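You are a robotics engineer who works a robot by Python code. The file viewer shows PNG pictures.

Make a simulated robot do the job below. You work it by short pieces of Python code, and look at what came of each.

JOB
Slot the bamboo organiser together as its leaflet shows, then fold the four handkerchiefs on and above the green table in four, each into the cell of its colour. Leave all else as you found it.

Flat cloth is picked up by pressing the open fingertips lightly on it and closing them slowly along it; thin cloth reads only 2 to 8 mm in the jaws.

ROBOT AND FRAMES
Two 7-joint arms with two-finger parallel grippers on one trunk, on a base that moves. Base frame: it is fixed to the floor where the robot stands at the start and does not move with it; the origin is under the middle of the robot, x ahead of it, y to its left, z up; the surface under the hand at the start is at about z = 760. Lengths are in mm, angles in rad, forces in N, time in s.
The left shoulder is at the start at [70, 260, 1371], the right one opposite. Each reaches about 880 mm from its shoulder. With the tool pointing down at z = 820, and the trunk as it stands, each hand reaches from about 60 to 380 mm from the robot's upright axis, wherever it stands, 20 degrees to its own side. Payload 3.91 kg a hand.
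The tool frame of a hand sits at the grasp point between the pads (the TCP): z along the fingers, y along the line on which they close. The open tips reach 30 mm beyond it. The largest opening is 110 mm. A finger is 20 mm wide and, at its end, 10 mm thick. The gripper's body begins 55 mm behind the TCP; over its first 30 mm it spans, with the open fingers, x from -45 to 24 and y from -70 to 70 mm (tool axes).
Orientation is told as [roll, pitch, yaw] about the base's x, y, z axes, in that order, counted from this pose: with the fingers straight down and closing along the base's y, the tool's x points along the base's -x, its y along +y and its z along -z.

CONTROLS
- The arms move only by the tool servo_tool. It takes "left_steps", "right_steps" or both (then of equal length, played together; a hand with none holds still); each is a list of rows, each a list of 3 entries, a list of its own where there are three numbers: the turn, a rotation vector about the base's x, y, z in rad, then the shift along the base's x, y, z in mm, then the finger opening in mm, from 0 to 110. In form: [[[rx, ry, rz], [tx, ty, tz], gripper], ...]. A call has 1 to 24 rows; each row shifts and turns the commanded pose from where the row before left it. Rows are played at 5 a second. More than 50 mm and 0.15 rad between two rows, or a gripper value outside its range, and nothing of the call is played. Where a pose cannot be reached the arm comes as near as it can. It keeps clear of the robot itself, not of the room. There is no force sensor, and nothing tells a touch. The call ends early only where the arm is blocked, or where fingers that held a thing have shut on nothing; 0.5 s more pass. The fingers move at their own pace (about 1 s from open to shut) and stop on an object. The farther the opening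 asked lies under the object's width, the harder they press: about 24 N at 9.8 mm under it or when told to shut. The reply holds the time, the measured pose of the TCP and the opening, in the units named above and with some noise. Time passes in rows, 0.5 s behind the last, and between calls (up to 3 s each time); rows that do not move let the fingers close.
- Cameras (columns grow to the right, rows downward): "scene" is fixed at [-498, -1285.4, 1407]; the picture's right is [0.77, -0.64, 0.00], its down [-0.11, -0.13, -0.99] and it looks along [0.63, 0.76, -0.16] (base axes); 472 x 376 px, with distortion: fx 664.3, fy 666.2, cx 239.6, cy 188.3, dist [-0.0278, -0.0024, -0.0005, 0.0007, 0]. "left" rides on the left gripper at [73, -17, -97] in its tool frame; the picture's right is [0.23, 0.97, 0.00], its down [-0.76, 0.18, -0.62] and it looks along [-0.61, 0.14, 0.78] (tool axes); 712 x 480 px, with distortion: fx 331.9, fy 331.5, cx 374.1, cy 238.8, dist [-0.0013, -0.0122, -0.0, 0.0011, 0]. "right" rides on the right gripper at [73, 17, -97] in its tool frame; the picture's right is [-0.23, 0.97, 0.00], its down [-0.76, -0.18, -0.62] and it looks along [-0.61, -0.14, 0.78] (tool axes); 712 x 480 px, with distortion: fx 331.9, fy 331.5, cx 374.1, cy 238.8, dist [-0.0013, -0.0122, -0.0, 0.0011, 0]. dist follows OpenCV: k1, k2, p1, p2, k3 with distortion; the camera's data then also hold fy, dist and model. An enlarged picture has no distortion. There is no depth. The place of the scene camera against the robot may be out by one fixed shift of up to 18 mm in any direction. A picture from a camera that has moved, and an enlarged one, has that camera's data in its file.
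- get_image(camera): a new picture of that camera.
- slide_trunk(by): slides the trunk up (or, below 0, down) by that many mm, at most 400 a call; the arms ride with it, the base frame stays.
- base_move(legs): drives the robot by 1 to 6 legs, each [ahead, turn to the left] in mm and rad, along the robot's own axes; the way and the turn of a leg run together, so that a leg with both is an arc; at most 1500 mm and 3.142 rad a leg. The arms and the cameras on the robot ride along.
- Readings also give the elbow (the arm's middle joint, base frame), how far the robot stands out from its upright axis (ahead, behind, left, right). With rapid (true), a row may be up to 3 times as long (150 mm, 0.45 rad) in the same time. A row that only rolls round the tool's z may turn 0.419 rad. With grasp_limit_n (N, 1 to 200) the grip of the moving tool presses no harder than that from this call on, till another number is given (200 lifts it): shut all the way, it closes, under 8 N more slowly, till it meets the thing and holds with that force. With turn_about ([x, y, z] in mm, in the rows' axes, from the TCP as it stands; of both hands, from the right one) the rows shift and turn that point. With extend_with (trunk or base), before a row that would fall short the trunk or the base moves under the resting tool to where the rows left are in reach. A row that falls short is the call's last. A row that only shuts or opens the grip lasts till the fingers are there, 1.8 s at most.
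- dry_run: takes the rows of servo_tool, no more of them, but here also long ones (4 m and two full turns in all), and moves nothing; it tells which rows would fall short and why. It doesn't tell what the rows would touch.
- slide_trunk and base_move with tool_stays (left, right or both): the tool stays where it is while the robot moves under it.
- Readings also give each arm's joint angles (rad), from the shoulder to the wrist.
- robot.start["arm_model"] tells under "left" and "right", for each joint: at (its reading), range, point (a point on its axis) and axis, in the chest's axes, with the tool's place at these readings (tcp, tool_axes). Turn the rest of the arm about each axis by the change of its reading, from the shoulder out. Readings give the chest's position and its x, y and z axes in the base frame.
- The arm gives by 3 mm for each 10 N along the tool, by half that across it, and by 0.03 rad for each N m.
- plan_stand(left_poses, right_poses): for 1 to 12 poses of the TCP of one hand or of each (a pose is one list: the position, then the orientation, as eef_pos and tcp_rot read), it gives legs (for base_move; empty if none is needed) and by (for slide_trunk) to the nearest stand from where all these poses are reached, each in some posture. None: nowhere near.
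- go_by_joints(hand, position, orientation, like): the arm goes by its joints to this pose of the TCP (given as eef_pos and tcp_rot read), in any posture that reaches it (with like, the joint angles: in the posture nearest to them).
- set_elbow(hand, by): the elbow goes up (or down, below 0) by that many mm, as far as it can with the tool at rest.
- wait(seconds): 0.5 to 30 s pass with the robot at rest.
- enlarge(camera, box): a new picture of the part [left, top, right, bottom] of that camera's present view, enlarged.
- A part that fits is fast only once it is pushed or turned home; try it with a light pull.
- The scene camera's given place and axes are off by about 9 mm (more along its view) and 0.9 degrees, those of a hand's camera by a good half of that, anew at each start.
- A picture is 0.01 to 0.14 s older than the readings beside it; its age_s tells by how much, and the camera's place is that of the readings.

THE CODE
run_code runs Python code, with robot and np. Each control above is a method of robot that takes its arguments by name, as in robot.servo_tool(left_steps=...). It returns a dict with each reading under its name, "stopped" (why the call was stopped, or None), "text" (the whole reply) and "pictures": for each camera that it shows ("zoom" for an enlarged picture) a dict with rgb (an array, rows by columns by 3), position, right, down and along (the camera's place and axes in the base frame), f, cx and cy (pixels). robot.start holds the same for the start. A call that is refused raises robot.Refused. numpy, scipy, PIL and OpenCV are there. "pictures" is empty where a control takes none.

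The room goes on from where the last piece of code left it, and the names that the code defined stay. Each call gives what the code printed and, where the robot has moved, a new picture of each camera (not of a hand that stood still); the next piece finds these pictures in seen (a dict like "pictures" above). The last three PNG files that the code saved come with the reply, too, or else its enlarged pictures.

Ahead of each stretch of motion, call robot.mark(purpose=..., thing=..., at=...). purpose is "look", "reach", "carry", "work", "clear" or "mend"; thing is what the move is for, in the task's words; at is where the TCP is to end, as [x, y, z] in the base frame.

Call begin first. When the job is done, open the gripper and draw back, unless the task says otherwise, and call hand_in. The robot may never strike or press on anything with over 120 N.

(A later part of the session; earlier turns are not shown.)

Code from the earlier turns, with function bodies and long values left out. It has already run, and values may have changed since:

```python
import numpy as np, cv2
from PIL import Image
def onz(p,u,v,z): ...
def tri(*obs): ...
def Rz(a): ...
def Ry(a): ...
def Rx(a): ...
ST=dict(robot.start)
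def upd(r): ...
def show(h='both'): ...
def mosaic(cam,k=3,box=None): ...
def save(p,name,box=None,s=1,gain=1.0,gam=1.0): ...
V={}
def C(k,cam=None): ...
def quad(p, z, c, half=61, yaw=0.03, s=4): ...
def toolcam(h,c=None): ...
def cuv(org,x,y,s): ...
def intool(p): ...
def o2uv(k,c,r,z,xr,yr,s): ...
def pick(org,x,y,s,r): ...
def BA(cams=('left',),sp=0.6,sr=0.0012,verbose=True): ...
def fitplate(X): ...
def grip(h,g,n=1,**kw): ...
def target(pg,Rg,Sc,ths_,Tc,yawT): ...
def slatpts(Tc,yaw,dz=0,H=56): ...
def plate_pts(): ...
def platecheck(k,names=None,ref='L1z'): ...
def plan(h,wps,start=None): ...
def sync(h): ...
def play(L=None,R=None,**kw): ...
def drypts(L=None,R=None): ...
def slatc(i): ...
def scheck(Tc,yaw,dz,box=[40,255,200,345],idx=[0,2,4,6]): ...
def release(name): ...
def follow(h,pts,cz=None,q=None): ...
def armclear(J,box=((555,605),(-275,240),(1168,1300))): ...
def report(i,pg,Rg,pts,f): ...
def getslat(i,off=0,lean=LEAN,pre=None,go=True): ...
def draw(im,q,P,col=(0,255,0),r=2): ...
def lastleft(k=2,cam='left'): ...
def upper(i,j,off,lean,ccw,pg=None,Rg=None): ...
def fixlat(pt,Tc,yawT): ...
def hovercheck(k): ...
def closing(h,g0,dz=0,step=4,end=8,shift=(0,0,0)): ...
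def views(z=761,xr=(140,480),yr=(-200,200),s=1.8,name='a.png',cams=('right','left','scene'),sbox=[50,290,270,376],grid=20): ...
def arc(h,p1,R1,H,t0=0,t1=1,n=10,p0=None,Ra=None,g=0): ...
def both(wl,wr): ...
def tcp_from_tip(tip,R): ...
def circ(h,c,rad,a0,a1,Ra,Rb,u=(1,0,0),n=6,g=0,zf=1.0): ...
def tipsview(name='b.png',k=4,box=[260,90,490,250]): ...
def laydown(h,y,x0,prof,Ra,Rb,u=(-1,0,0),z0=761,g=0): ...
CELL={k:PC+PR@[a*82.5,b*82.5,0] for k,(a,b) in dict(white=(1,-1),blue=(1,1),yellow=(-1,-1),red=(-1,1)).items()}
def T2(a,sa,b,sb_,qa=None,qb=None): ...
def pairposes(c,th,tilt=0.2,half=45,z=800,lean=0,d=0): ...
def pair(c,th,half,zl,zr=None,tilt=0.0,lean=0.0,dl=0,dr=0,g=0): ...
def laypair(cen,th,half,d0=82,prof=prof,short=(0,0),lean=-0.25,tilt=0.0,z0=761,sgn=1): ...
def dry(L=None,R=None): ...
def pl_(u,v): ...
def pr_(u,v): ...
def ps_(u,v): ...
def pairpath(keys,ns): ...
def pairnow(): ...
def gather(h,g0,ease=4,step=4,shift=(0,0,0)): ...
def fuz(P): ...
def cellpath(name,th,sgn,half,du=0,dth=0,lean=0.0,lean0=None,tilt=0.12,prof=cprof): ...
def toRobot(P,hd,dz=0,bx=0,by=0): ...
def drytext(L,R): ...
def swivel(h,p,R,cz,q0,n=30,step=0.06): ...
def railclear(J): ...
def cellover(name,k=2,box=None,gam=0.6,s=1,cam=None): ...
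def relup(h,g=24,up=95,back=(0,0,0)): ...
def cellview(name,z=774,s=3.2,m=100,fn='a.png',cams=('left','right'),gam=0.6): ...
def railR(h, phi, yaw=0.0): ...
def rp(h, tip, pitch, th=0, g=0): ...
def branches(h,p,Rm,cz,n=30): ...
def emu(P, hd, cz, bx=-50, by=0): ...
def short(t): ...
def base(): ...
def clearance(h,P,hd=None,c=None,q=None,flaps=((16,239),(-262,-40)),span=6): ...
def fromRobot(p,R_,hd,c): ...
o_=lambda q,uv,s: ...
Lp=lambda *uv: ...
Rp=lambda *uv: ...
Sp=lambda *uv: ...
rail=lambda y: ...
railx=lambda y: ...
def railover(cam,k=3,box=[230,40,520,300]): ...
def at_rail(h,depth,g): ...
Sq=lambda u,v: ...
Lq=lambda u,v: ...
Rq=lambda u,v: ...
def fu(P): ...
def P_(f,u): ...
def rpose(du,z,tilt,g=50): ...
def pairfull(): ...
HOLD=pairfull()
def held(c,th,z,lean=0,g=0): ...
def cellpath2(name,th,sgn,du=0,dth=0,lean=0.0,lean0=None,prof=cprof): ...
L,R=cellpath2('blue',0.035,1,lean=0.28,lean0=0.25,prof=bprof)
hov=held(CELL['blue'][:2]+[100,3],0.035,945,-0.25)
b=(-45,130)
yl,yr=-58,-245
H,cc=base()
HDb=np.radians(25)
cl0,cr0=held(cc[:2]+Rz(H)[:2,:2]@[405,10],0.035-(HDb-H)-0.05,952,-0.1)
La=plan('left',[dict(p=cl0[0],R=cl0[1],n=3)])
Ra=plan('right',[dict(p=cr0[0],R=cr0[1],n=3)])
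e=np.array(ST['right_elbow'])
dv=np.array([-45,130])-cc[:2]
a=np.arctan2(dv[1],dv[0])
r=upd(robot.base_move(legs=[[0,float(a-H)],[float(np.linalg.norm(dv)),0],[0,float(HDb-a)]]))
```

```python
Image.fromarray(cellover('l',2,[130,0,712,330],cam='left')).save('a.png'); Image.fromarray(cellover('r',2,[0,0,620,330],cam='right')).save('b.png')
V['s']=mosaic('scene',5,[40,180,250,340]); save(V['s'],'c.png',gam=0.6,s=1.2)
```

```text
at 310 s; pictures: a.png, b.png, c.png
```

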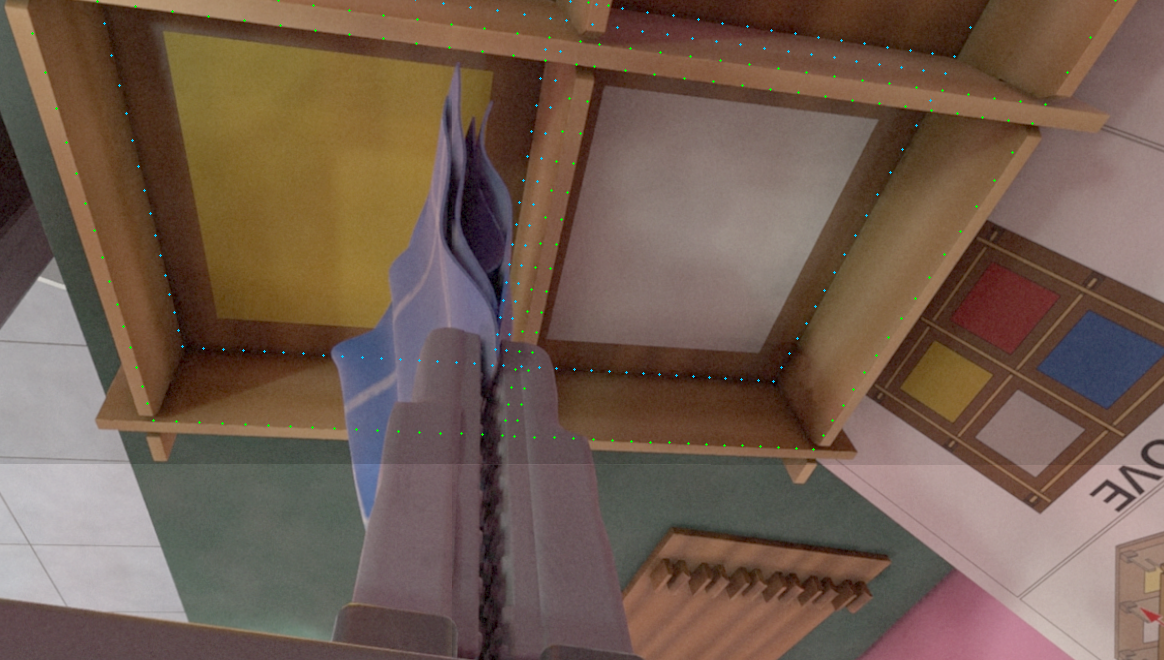

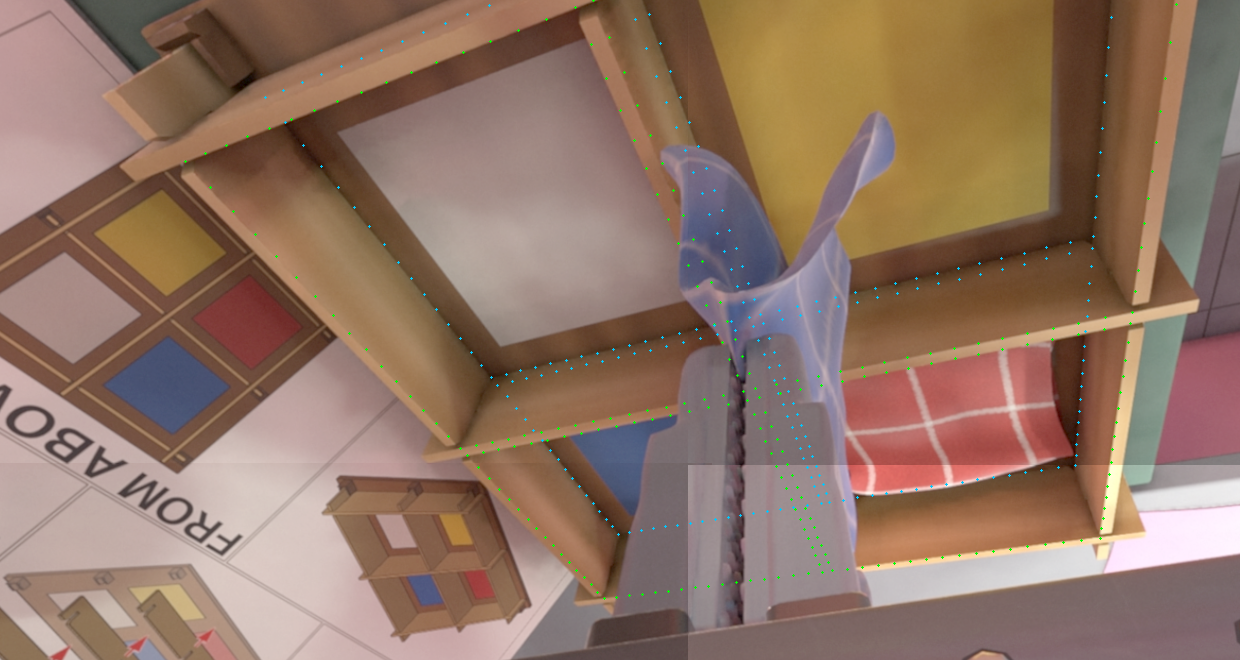

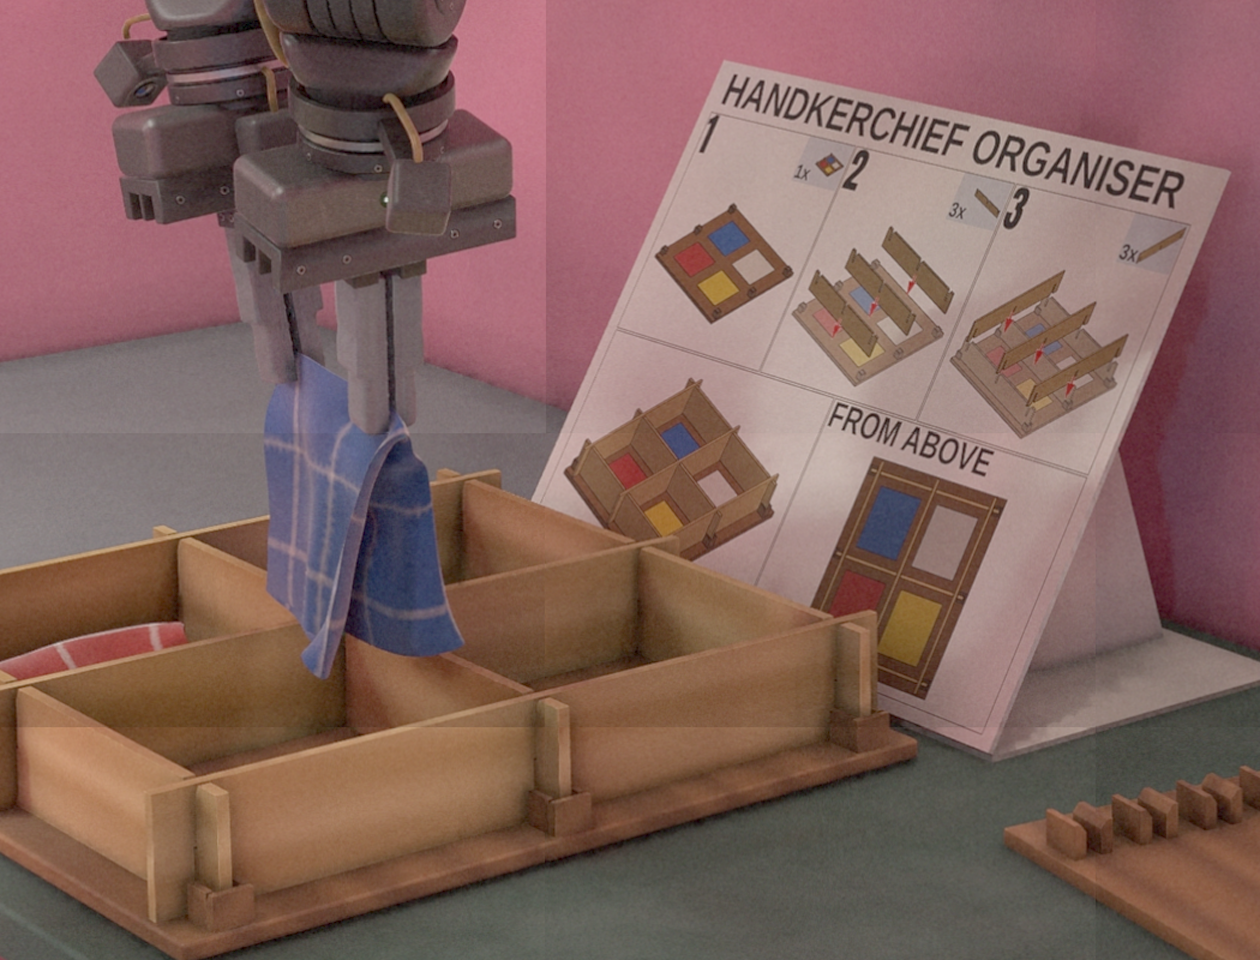

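```python
ql=C('l');qr=C('r');qs_=C('s')
Lq=lambda u,v:(ql,u,v); Rq=lambda u,v:(qr,u,v); Sq=lambda u,v:(qs_,u/1.2,v/1.2)
c0,t0,h0,zl,zr=pairnow(); F=Rz(t0)
fuz=lambda P:np.round(F.T@(np.array(P)-[c0[0],c0[1],zl]),1)
for o in [(Rq(878,112),Sq(322,678)),(Rq(662,155),Sq(465,645)),(Lq(333,355),Sq(303,652))]:
    P,e=tri(*o); print(fuz(P),e)
for uv in [(458,63),(447,100),(490,100),(472,118)]: print(fuz(onz(ql,*uv,zl-90)))
pts=[tri(Lq(1040,512),Sq(1005,497)),tri(Rq(177,472),Sq(872,458)),tri(Lq(990,222),Rq(337,325)),tri(Lq(868,392),Sq(922,697))]
for p in pts: print(p)
print(onz(qs_,992/1.2,752/1.2,762))
```

```text
[ -35.1  -43.1 -115.4] [0.6, 0.6]
[  33.5  -48.8 -113.1] [0.2, 0.2]
[ -38.3  -34.8 -104.9] [0.5, 0.5]
[ -4.   72.7 -90. ]
[ -5.8  63.6 -90. ]
[  5.7  65.1 -90. ]
[  1.5  60.  -90. ]
(array([629.8 , 225.8 , 865.58]), [0.1, 0.1])
(array([625.33, 330.88, 863.9 ]), [0.4, 0.4])
(array([580.44, 327.43, 770.88]), [1.4, 1.4])
(array([579.16, 224.99, 775.47]), [0.3, 0.3])
[580.62 171.19 762.  ]
at 310 s; pictures: none, as the robot has not moved
```

```python
def held(c,th,z,lean=0,roll=0,g=0):
    F=Rz(th)@Ry(lean)@Rx(roll); ref=np.array([c[0],c[1],z]); return [(tcp_from_tip(ref+F@t,F@R_),F@R_,g) for t,R_ in HOLD]
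def cellpath3(name,th,sgn,prof,du=0,sq=0.0,dth=0.0,lean=0.0,lean0=None):
    f=Rz(th)@np.array([1,0,0.]); u=Rz(th)@np.array([0,1,0.]); L=[];R=[]; lean0=lean if lean0 is None else lean0
    for i,(d,h) in enumerate(prof):
        k=np.clip((prof[2][1]-h)/(prof[2][1]-prof[-1][1]),0,1)
        c=CELL[name]+f*sgn*(79.5-d)+u*du; le=lean0+(lean-lean0)*i/(len(prof)-1)
        l,r_=held(c,th+dth-sgn*sq*k,770+h,-sgn*le,-sq*(1-k)); L.append(l);R.append(r_)
    return L,R
bprof=[(-38,133),(-14,127),(10,120),(32,110),(50,97),(65,82),(78,65),(89,48),(99,32),(108,21),(115,14)]
L,R=cellpath3('blue',0.035,1,bprof,sq=0.15,lean=0.22,lean0=0.28)
h1=held(CELL['blue'][:2]+[10,-35],0.02,955,-0.18,-0.07); h2=held(CELL['blue'][:2]+[108,2],0.035,948,-0.26,-0.15)
La=plan('left',[dict(p=h1[0][0],R=h1[0][1],n=4),dict(p=h2[0][0],R=h2[0][1],n=3),dict(p=L[0][0],R=L[0][1],n=3)])
Ra=plan('right',[dict(p=h1[1][0],R=h1[1][1],n=4),dict(p=h2[1][0],R=h2[1][1],n=3),dict(p=R[0][0],R=R[0][1],n=3)])
print([x[0] for x in clearance('right',(Ra+R)[::2],flaps=((-262,-40),),span=3)])
dry(La+L[1:],Ra+R[1:])
r=play(La+L[1:6],Ra+R[1:6])
save(mosaic('left',2,[100,0,660,330]),'a.png',gam=0.55); save(mosaic('right',2,[100,0,660,330]),'b.png',gam=0.6); save(mosaic('scene',6,[80,215,190,300]),'c.png',gam=0.6,s=1.6)
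```

```text
[115, 130, 136, 164, 187, 199, 203, 198, 229, 267, 294]
Traceback (most recent call last):
  File "code171", line 16, in <module>
    dry(La+L[1:],Ra+R[1:])
    ~~~^^^^^^^^^^^^^^^^^^^
  File "code111", line 7, in dry
    if 'every row is in reach' not in t: raise RuntimeError(t)
                                         ^^^^^^^^^^^^^^^^^^^^^
RuntimeError: right hand would fall short: row 8, 9, 10 (row 8: joint 2 at its end (1 is at the shoulder); short by 10.0 mm and 0.0 rad; the last pose is in reach with the trunk moved by -450.0 mm; with extend_with the robot looks for a place from which the rows are in reach)
at 310 s; pictures: scene
```

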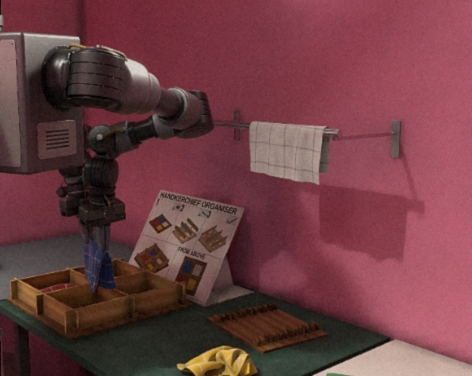

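```python
def held(c,th,z,lean=0,roll=0,g=0):
    F=Rz(th)@Ry(lean); ref=np.array([c[0],c[1],z]); return [(tcp_from_tip(ref+Rz(th)@Rx(roll)@t,F@R_),F@R_,g) for t,R_ in HOLD]
L,R=cellpath3('blue',0.035,1,bprof,sq=0.15,lean=0.22,lean0=0.3)
h1=held(CELL['blue'][:2]+[10,-35],0.02,955,-0.18,-0.07); h2=held(CELL['blue'][:2]+[108,2],0.035,948,-0.28,-0.15)
La=plan('left',[dict(p=h1[0][0],R=h1[0][1],n=4),dict(p=h2[0][0],R=h2[0][1],n=3),dict(p=L[0][0],R=L[0][1],n=3)])
Ra=plan('right',[dict(p=h1[1][0],R=h1[1][1],n=4),dict(p=h2[1][0],R=h2[1][1],n=3),dict(p=R[0][0],R=R[0][1],n=3)])
print([x[0] for x in clearance('right',(Ra+R)[::2],flaps=((-262,-40),),span=3)])
dry(La+L[1:],Ra+R[1:])
r=play(La+L[1:6],Ra+R[1:6])
save(mosaic('left',2,[100,0,660,330]),'a.png',gam=0.55); save(mosaic('right',2,[100,0,660,330]),'b.png',gam=0.6); save(mosaic('scene',6,[80,215,190,300]),'c.png',gam=0.6,s=1.6)
```

```text
[113, 123, 127, 101, 117, 129, 157, 199, 244, 282, 303]
left err [ 0.07  0.06 -0.26] [-0.001  -0.0007  0.0023]
left [441.8 509.5 876.6] [ 0.262 -0.105 -1.663] w 2.8 q [ 1.26  0.26 -2.04  1.08 -0.67 -0.02  0.36] elb [194.0, 602.0, 1269.0] cz 1395.7 t 313.3
right err [0.13 0.81 0.11] [-0.0014 -0.0001  0.0022]
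right [439.8 418.4 879.7] [-0.265 -0.194  1.559] w 1.9 q [ 1.2  -0.24 -2.04  0.86 -0.88 -0.32  1.62] elb [377.0, 167.0, 1251.0] cz 1395.7 t 313.3
at 314 s; pictures: scene, right, left, a.png, b.png, c.png
```

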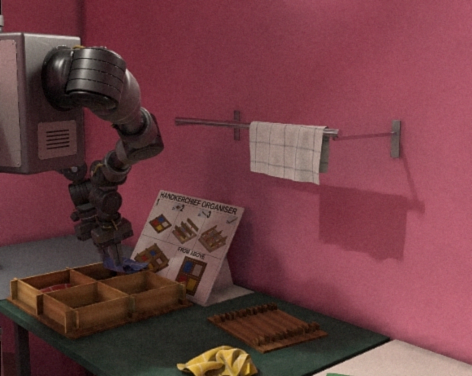

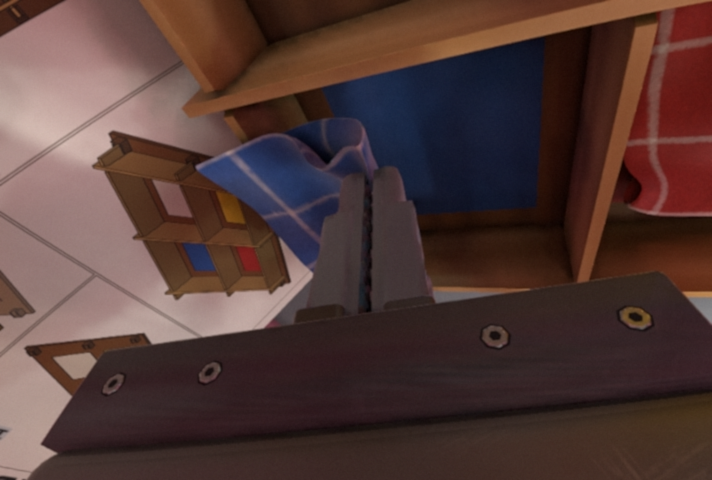

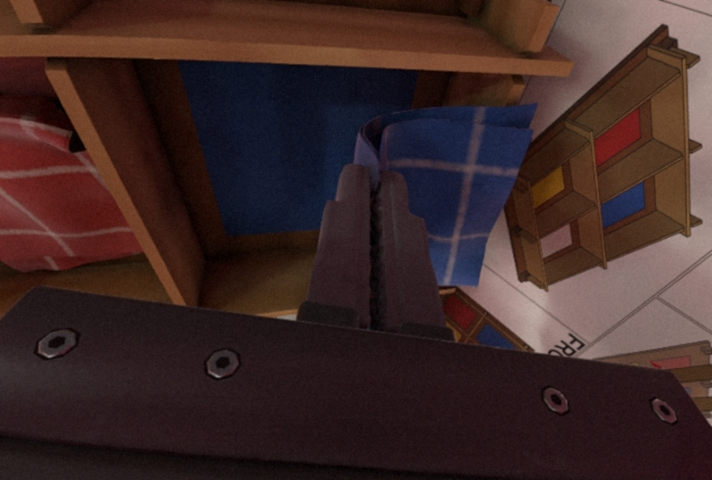

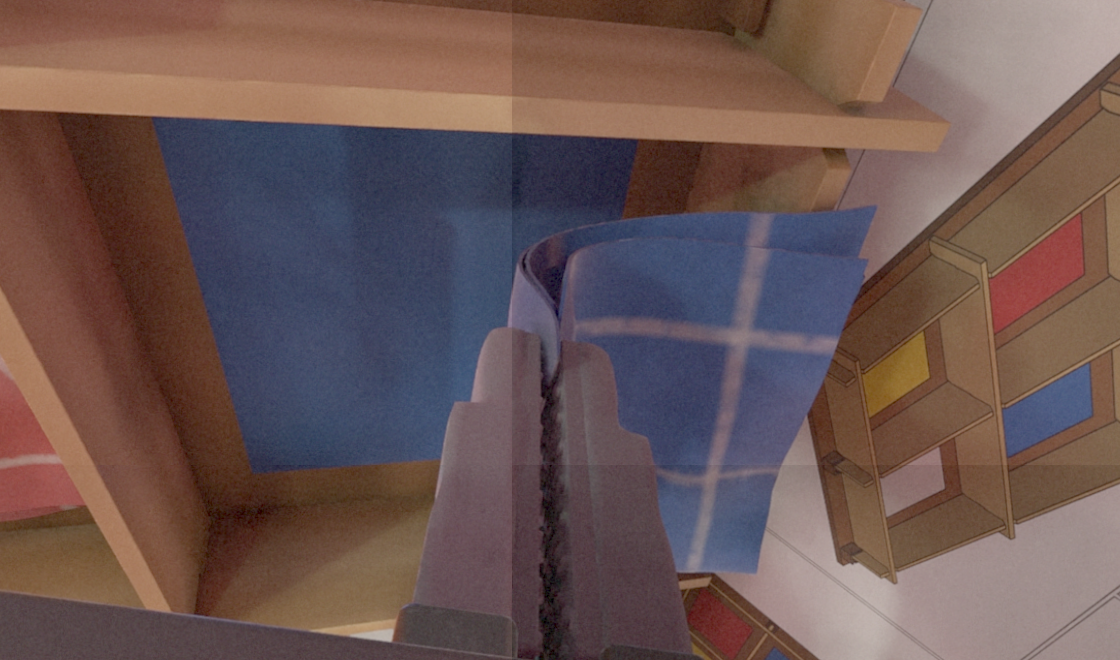

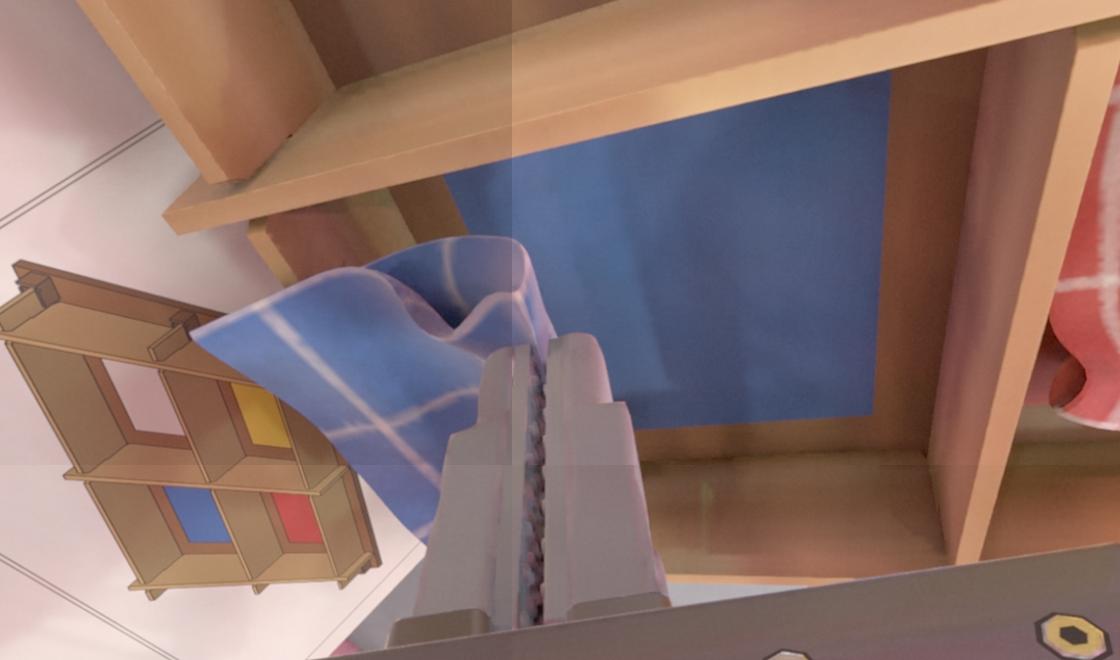

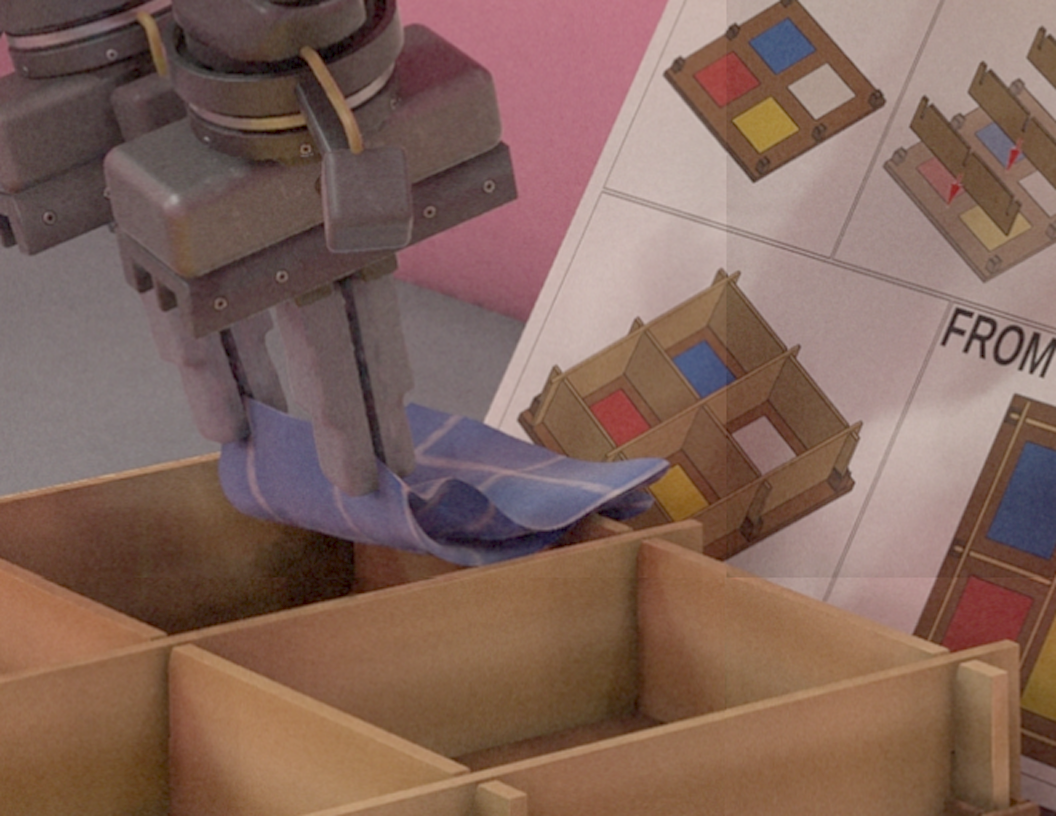

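```python
dry(L[6:],R[6:]); r=play(L[6:],R[6:])
save(mosaic('left',2,[200,0,712,330]),'a.png',gam=0.5); save(mosaic('right',2,[0,0,560,330]),'b.png',gam=0.55); save(mosaic('scene',6,[60,215,170,300]),'c.png',gam=0.6,s=1.6)
```

```text
left err [-0.47 -0.58  1.  ] [-0.0056 -0.0029 -0.0004]
left [396.8 507.6 814.1] [ 0.225 -0.112 -1.758] w 2.8 q [ 1.15  0.26 -2.09  1.03 -0.59  0.    0.23] elb [177.0, 596.0, 1230.0] cz 1395.7 t 314.9
right err [-0.29  0.16  1.01] [ 0.0032 -0.0032  0.0008]
right [386.1 417.2 808.9] [-0.227 -0.199  1.454] w 1.9 q [ 1.   -0.34 -2.05  0.64 -0.8  -0.35  1.61] elb [322.0, 178.0, 1197.0] cz 1395.7 t 314.9
at 315 s; pictures: scene, right, left, a.png, b.png, c.png
```

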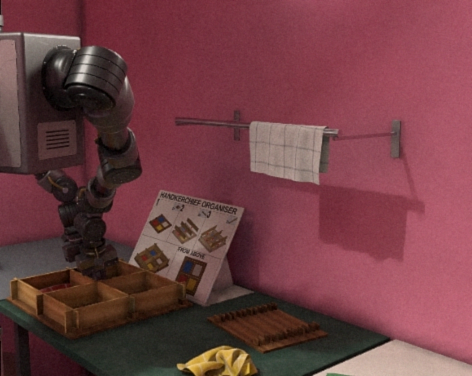

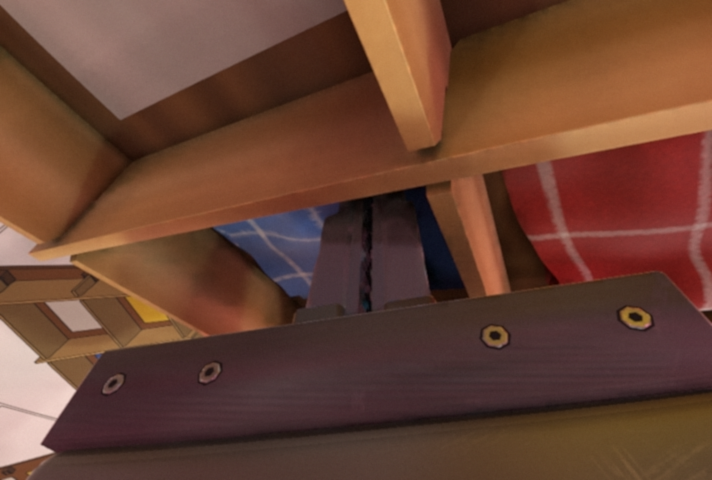

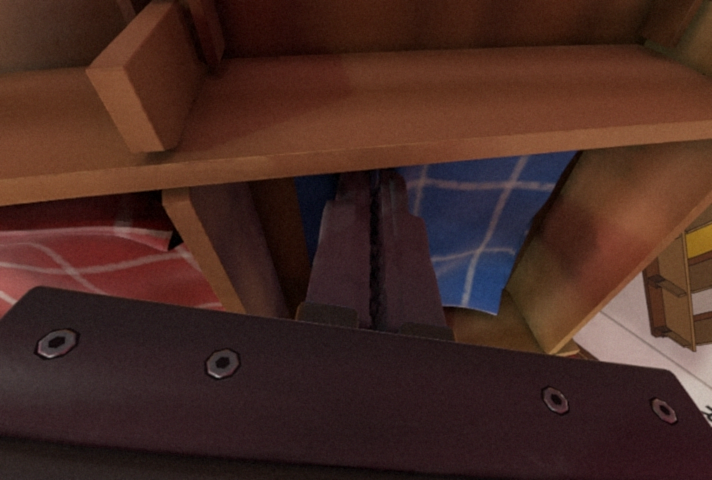

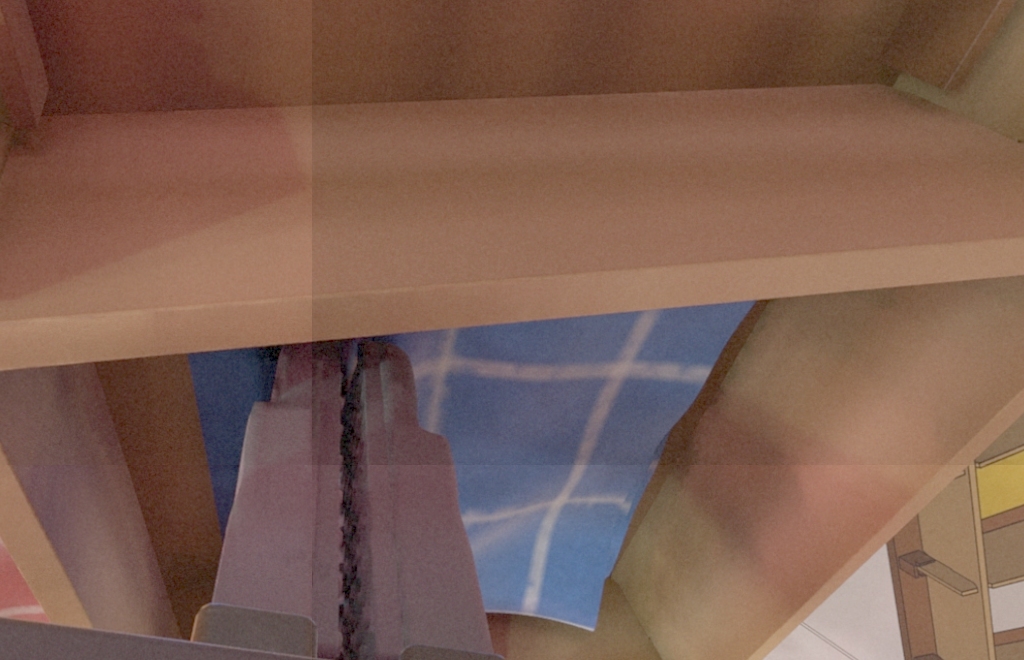

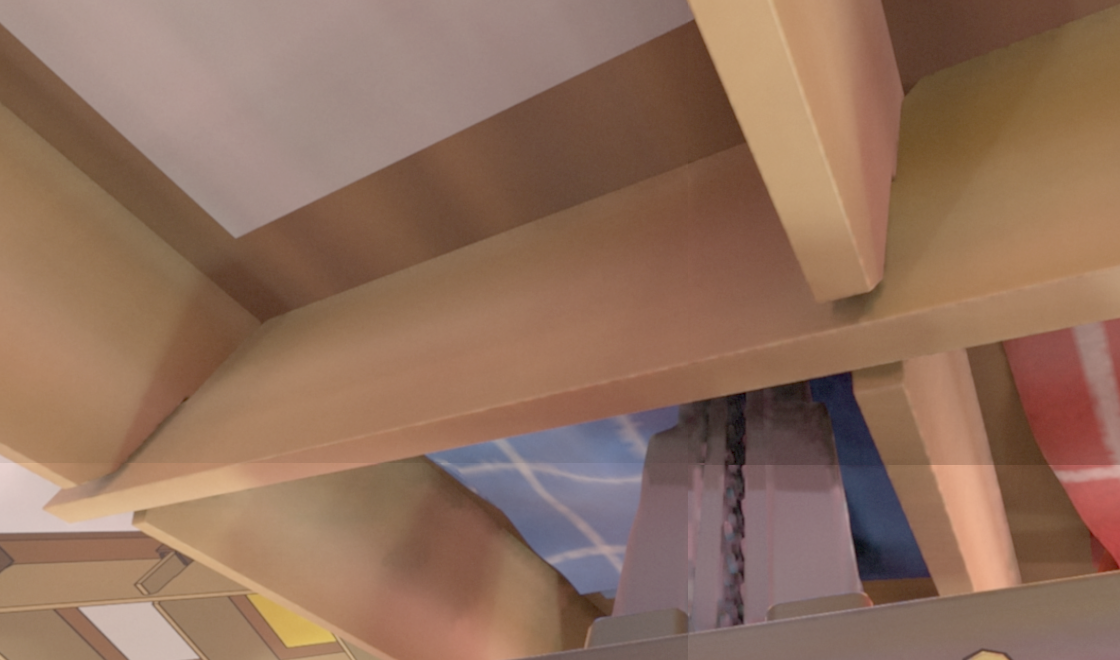

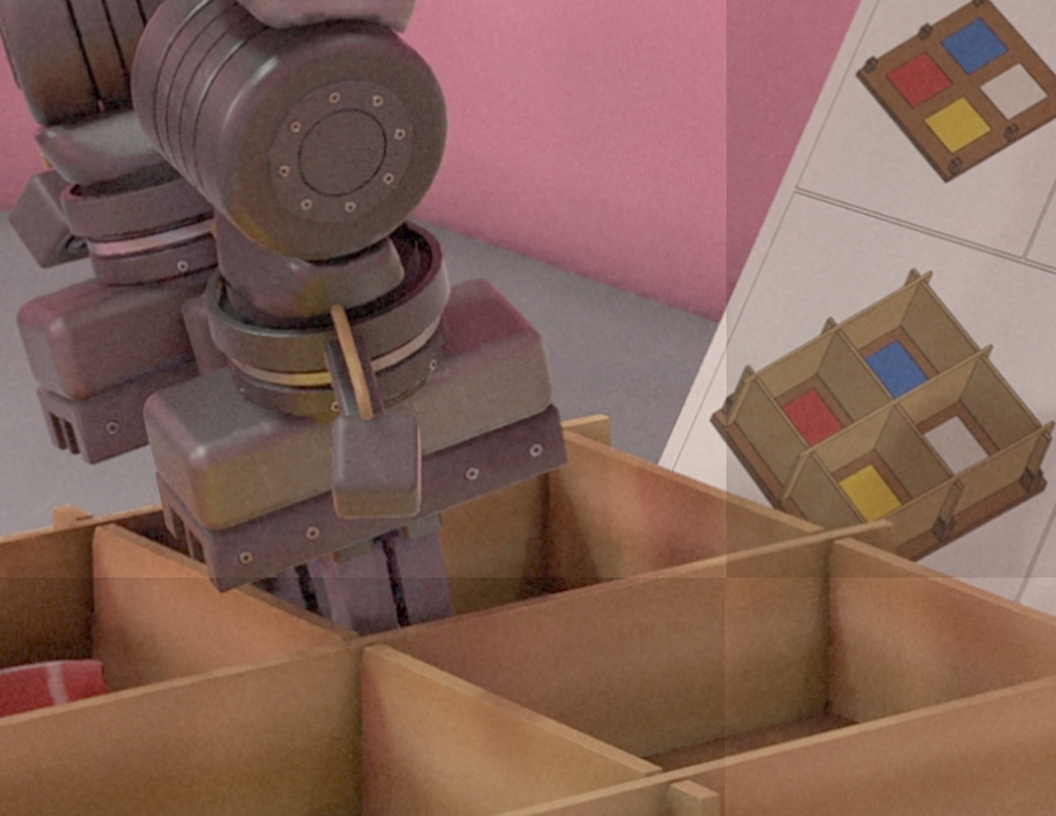

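```python
robot.mark(purpose='clear',thing='blue handkerchief',at=[410,500,915])
La,Ra=relup('left',g=18,up=100,back=(18,-5,0)),relup('right',g=18,up=105,back=(22,0,0)); dry(La,Ra); r=play(La,Ra)
cellview('blue',gam=0.5)
save(V['cleft'],'b.png',box=[700,150,1900,1000],gam=0.5); save(V['cright'],'c.png',box=[300,100,1500,950],gam=0.55)
```

```text
left err [-0.47 -0.78 -0.5 ] [-0.      0.0051 -0.0003]
left [414.8 502.4 912.6] [ 0.216 -0.108 -1.757] w 18.5 q [ 1.35  0.32 -2.04  1.29 -0.75 -0.04  0.37] elb [187.0, 626.0, 1300.0] cz 1395.3 t 323.4
right err [ 1.61 -0.94  0.11] [ 0.0034 -0.0013  0.0012]
right [410.  416.1 913. ] [-0.225 -0.199  1.454] w 18.0 q [ 1.21 -0.2  -1.87  1.03 -1.04 -0.45  1.78] elb [389.0, 158.0, 1259.0] cz 1395.3 t 323.4
at 323 s; pictures: scene, right, left, a.png, b.png, c.png
```

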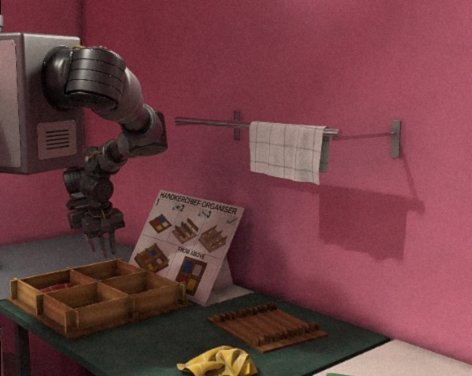

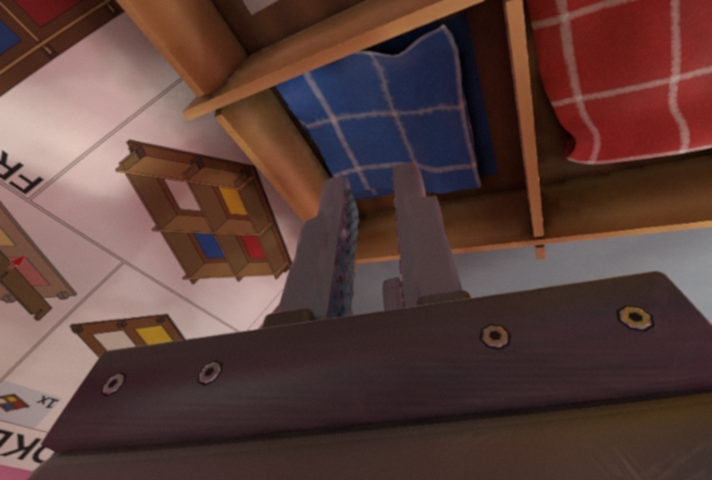

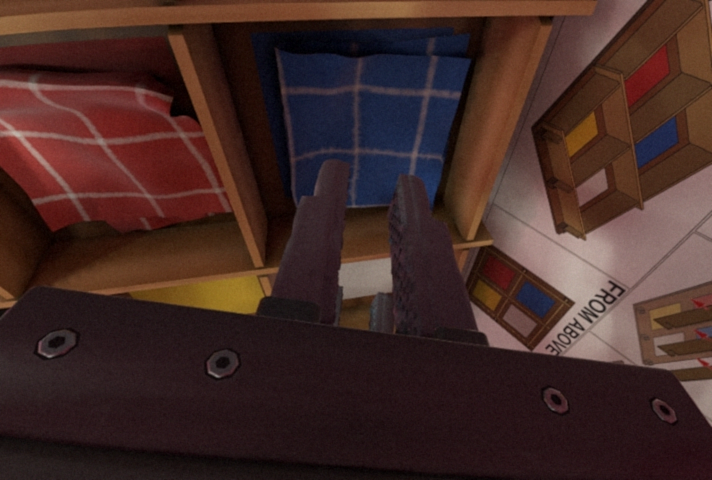

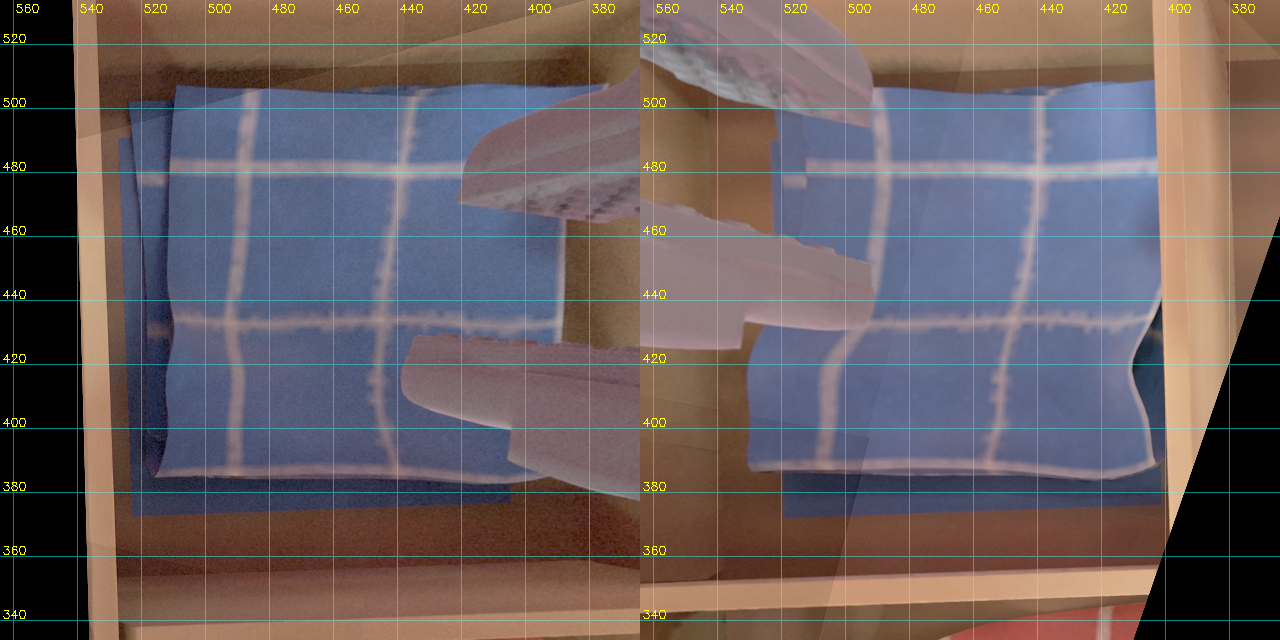

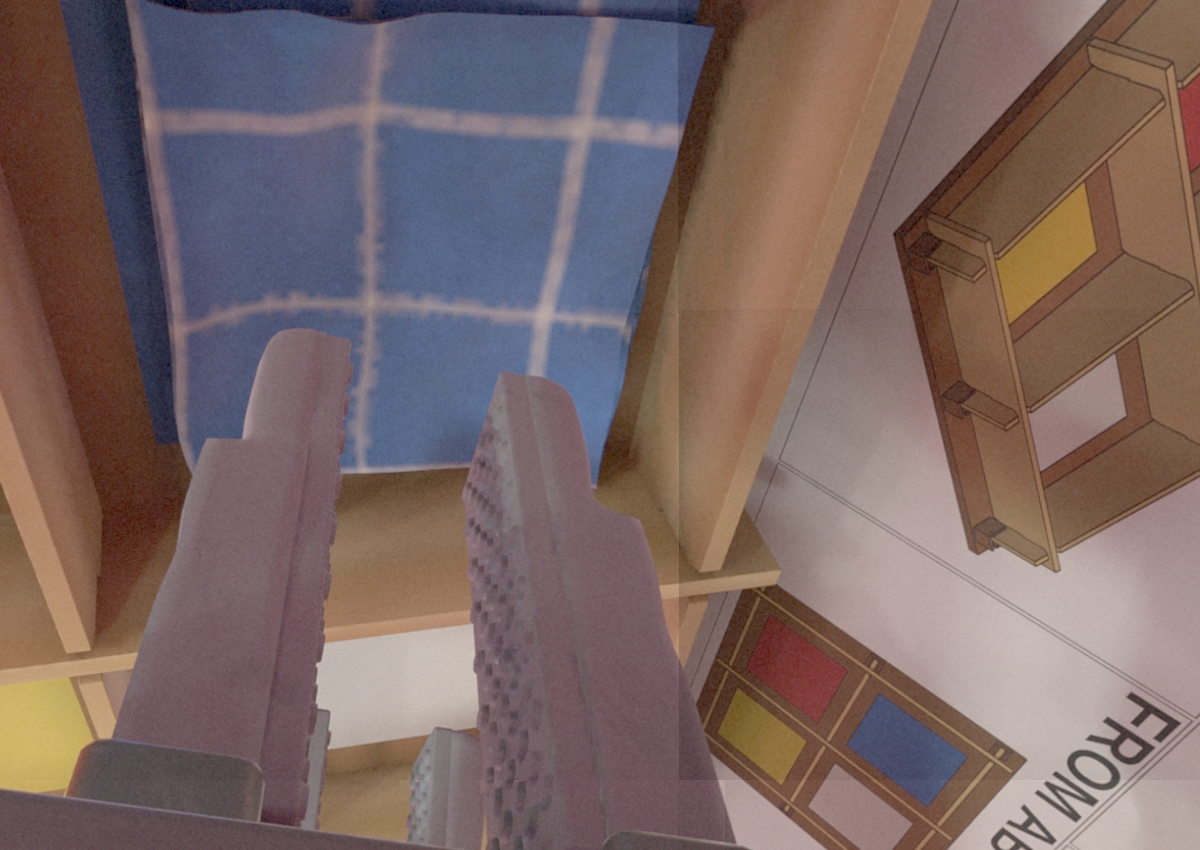

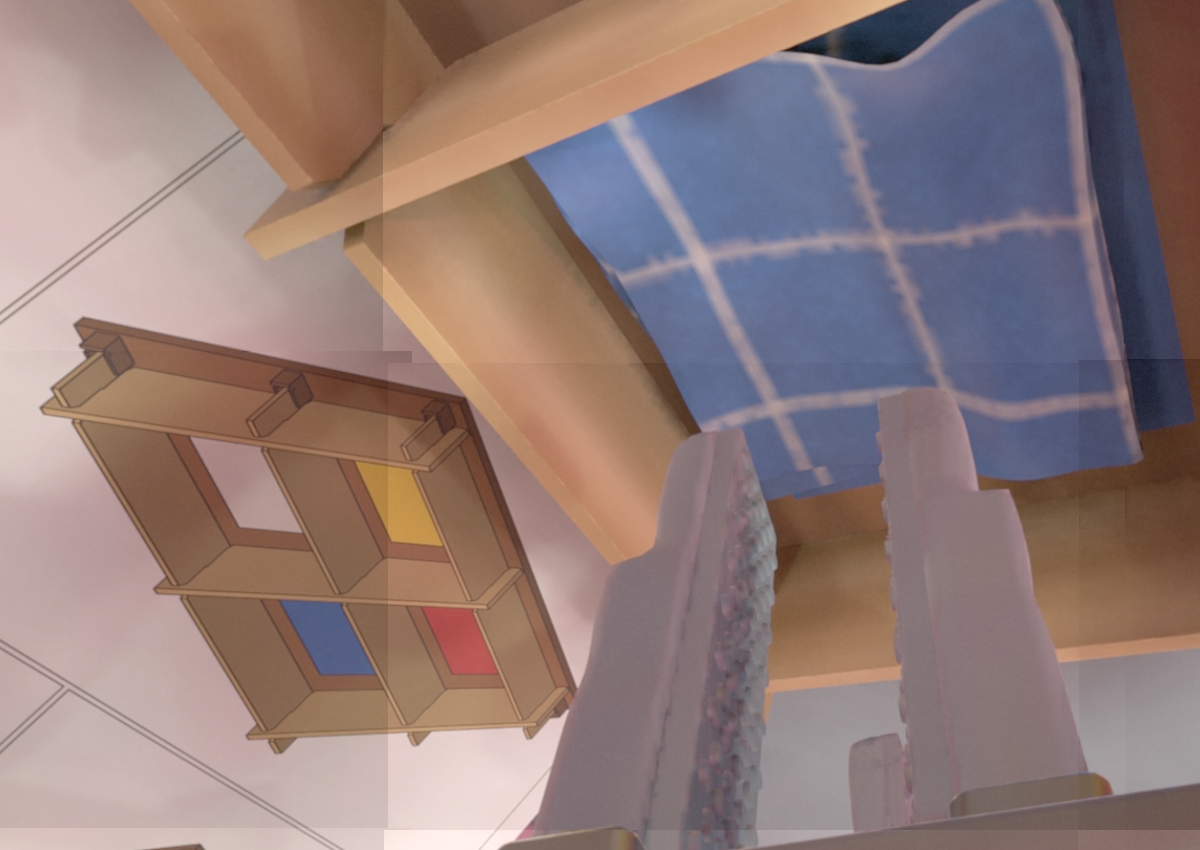

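```python
H,cc=base(); HW=np.radians(-18)
pre={h:rp(h,t,0.5,0.2) for h,t in (('left',(420,50,1345)),('right',(455,-122,1345)))}
mid={h:rp(h,t,0.25,-0.15) for h,t in (('left',(480,150,1130)),('right',(465,35,1130)))}
W={h:plan(h,[dict(zip(('p','R'),fromRobot(mid[h][0],mid[h][1],H,cc)),n=6,g=28),dict(zip(('p','R'),fromRobot(pre[h][0],pre[h][1],H,cc)),n=6,g=38)]) for h in pre}
cl=[x[0] for x in clearance('right',W['right'],flaps=((-262,-40),),span=4)]; print(cl); assert min(cl)>95
dry(W['left'],W['right'])
robot.mark(purpose='reach',thing='white handkerchief',at=[560,-58,1300])
r=play(W['left'],W['right'])
assert not r['stopped'] and ST['right_elbow'][2]>1500
r=upd(robot.base_move(legs=[[0,float(HW-H)]])); print(r['stopped'],base()); sync('left');sync('right'); show()
V['sz']=mosaic('scene',6,[238,105,345,195]); save(V['sz'],'c.png',gam=0.9,s=1.8)
```

```text
[167, 158, 160, 179, 210, 247, 276, 286, 299, 315, 333, 352]
left err [-0.89 -2.84  0.57] [-0.0002  0.0036 -0.0009]
left [ 299.5  338.1 1371.9] [ 0.497  0.002 -0.93 ] w 36.5 q [ 2.54  0.02 -1.76  2.2  -1.22  0.34  2.34] elb [113.0, 463.0, 1705.0] cz 1396.0 t 327.2
right err [ 0.04 -3.02  0.67] [-0.001  -0.002  -0.0015]
right [ 405.6  197.4 1372. ] [-0.501  0.002  2.211] w 38.0 q [ 2.44  0.41 -1.78  2.33 -1.2   0.17  1.76] elb [395.0, -89.0, 1666.0] cz 1396.0 t 327.2
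None (np.float64(-0.2846180826546975), array([ -45.9,  125.2, 1396. ]))
left [ 354.5   55.1 1372.2] [ 0.497  0.    -1.656] w 36.5 q [ 2.54  0.02 -1.76  2.2  -1.22  0.34  2.34] elb [298.0, 272.0, 1705.0] cz 1396.0 t 329.7
right [ 340.1 -120.9 1372.1] [-0.501  0.002  1.485] w 38.0 q [ 2.44  0.41 -1.78  2.33 -1.2   0.17  1.76] elb [141.0, -329.0, 1666.0] cz 1396.0 t 329.7
at 330 s; pictures: scene, right, left, c.png
```

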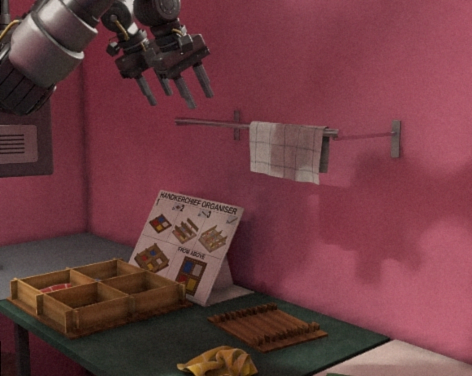

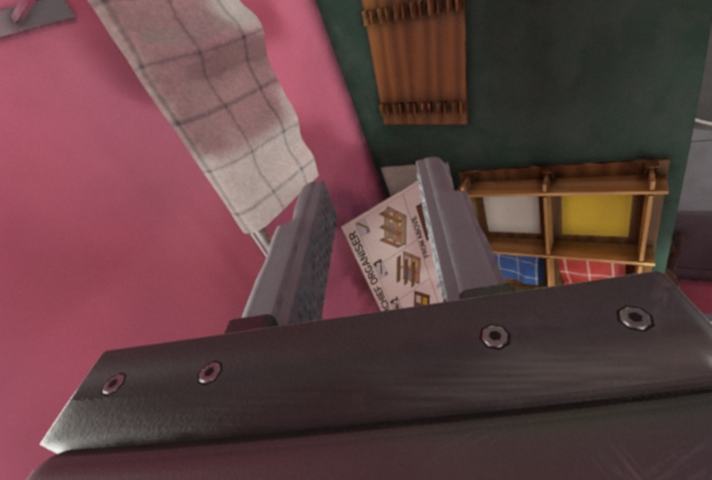

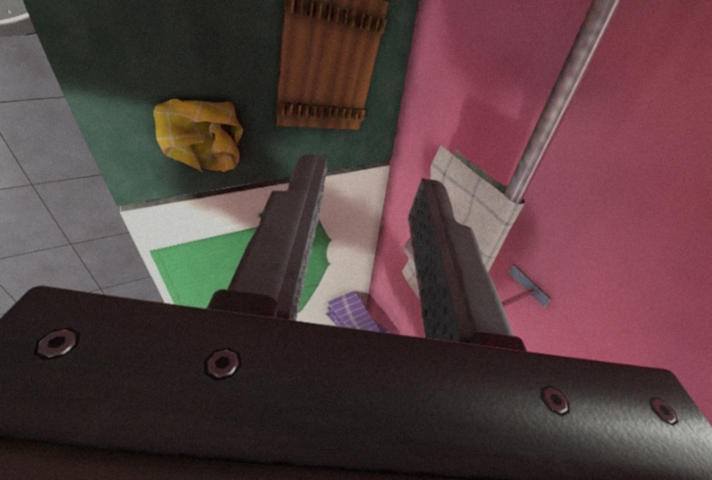

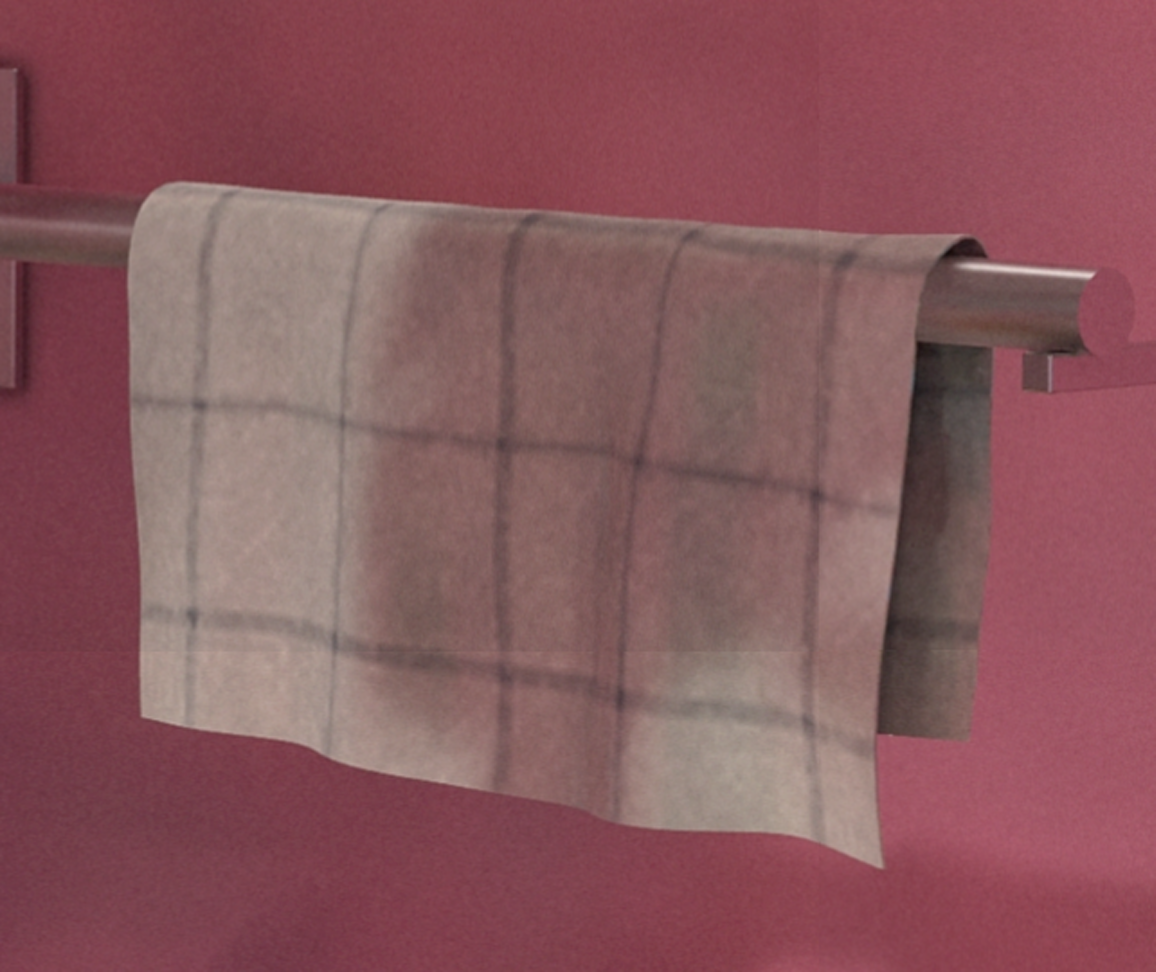

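```python
V['lz']=mosaic('left',6,[420,135,540,290]); V['rz']=mosaic('right',5,[80,0,330,250])
save(V['lz'],'a.png',gam=0.8,s=1.1,gain=1.5); save(V['rz'],'b.png',gam=1.0,s=0.9,gain=1.3)
```

```text
at 330 s; pictures: a.png, b.png
```

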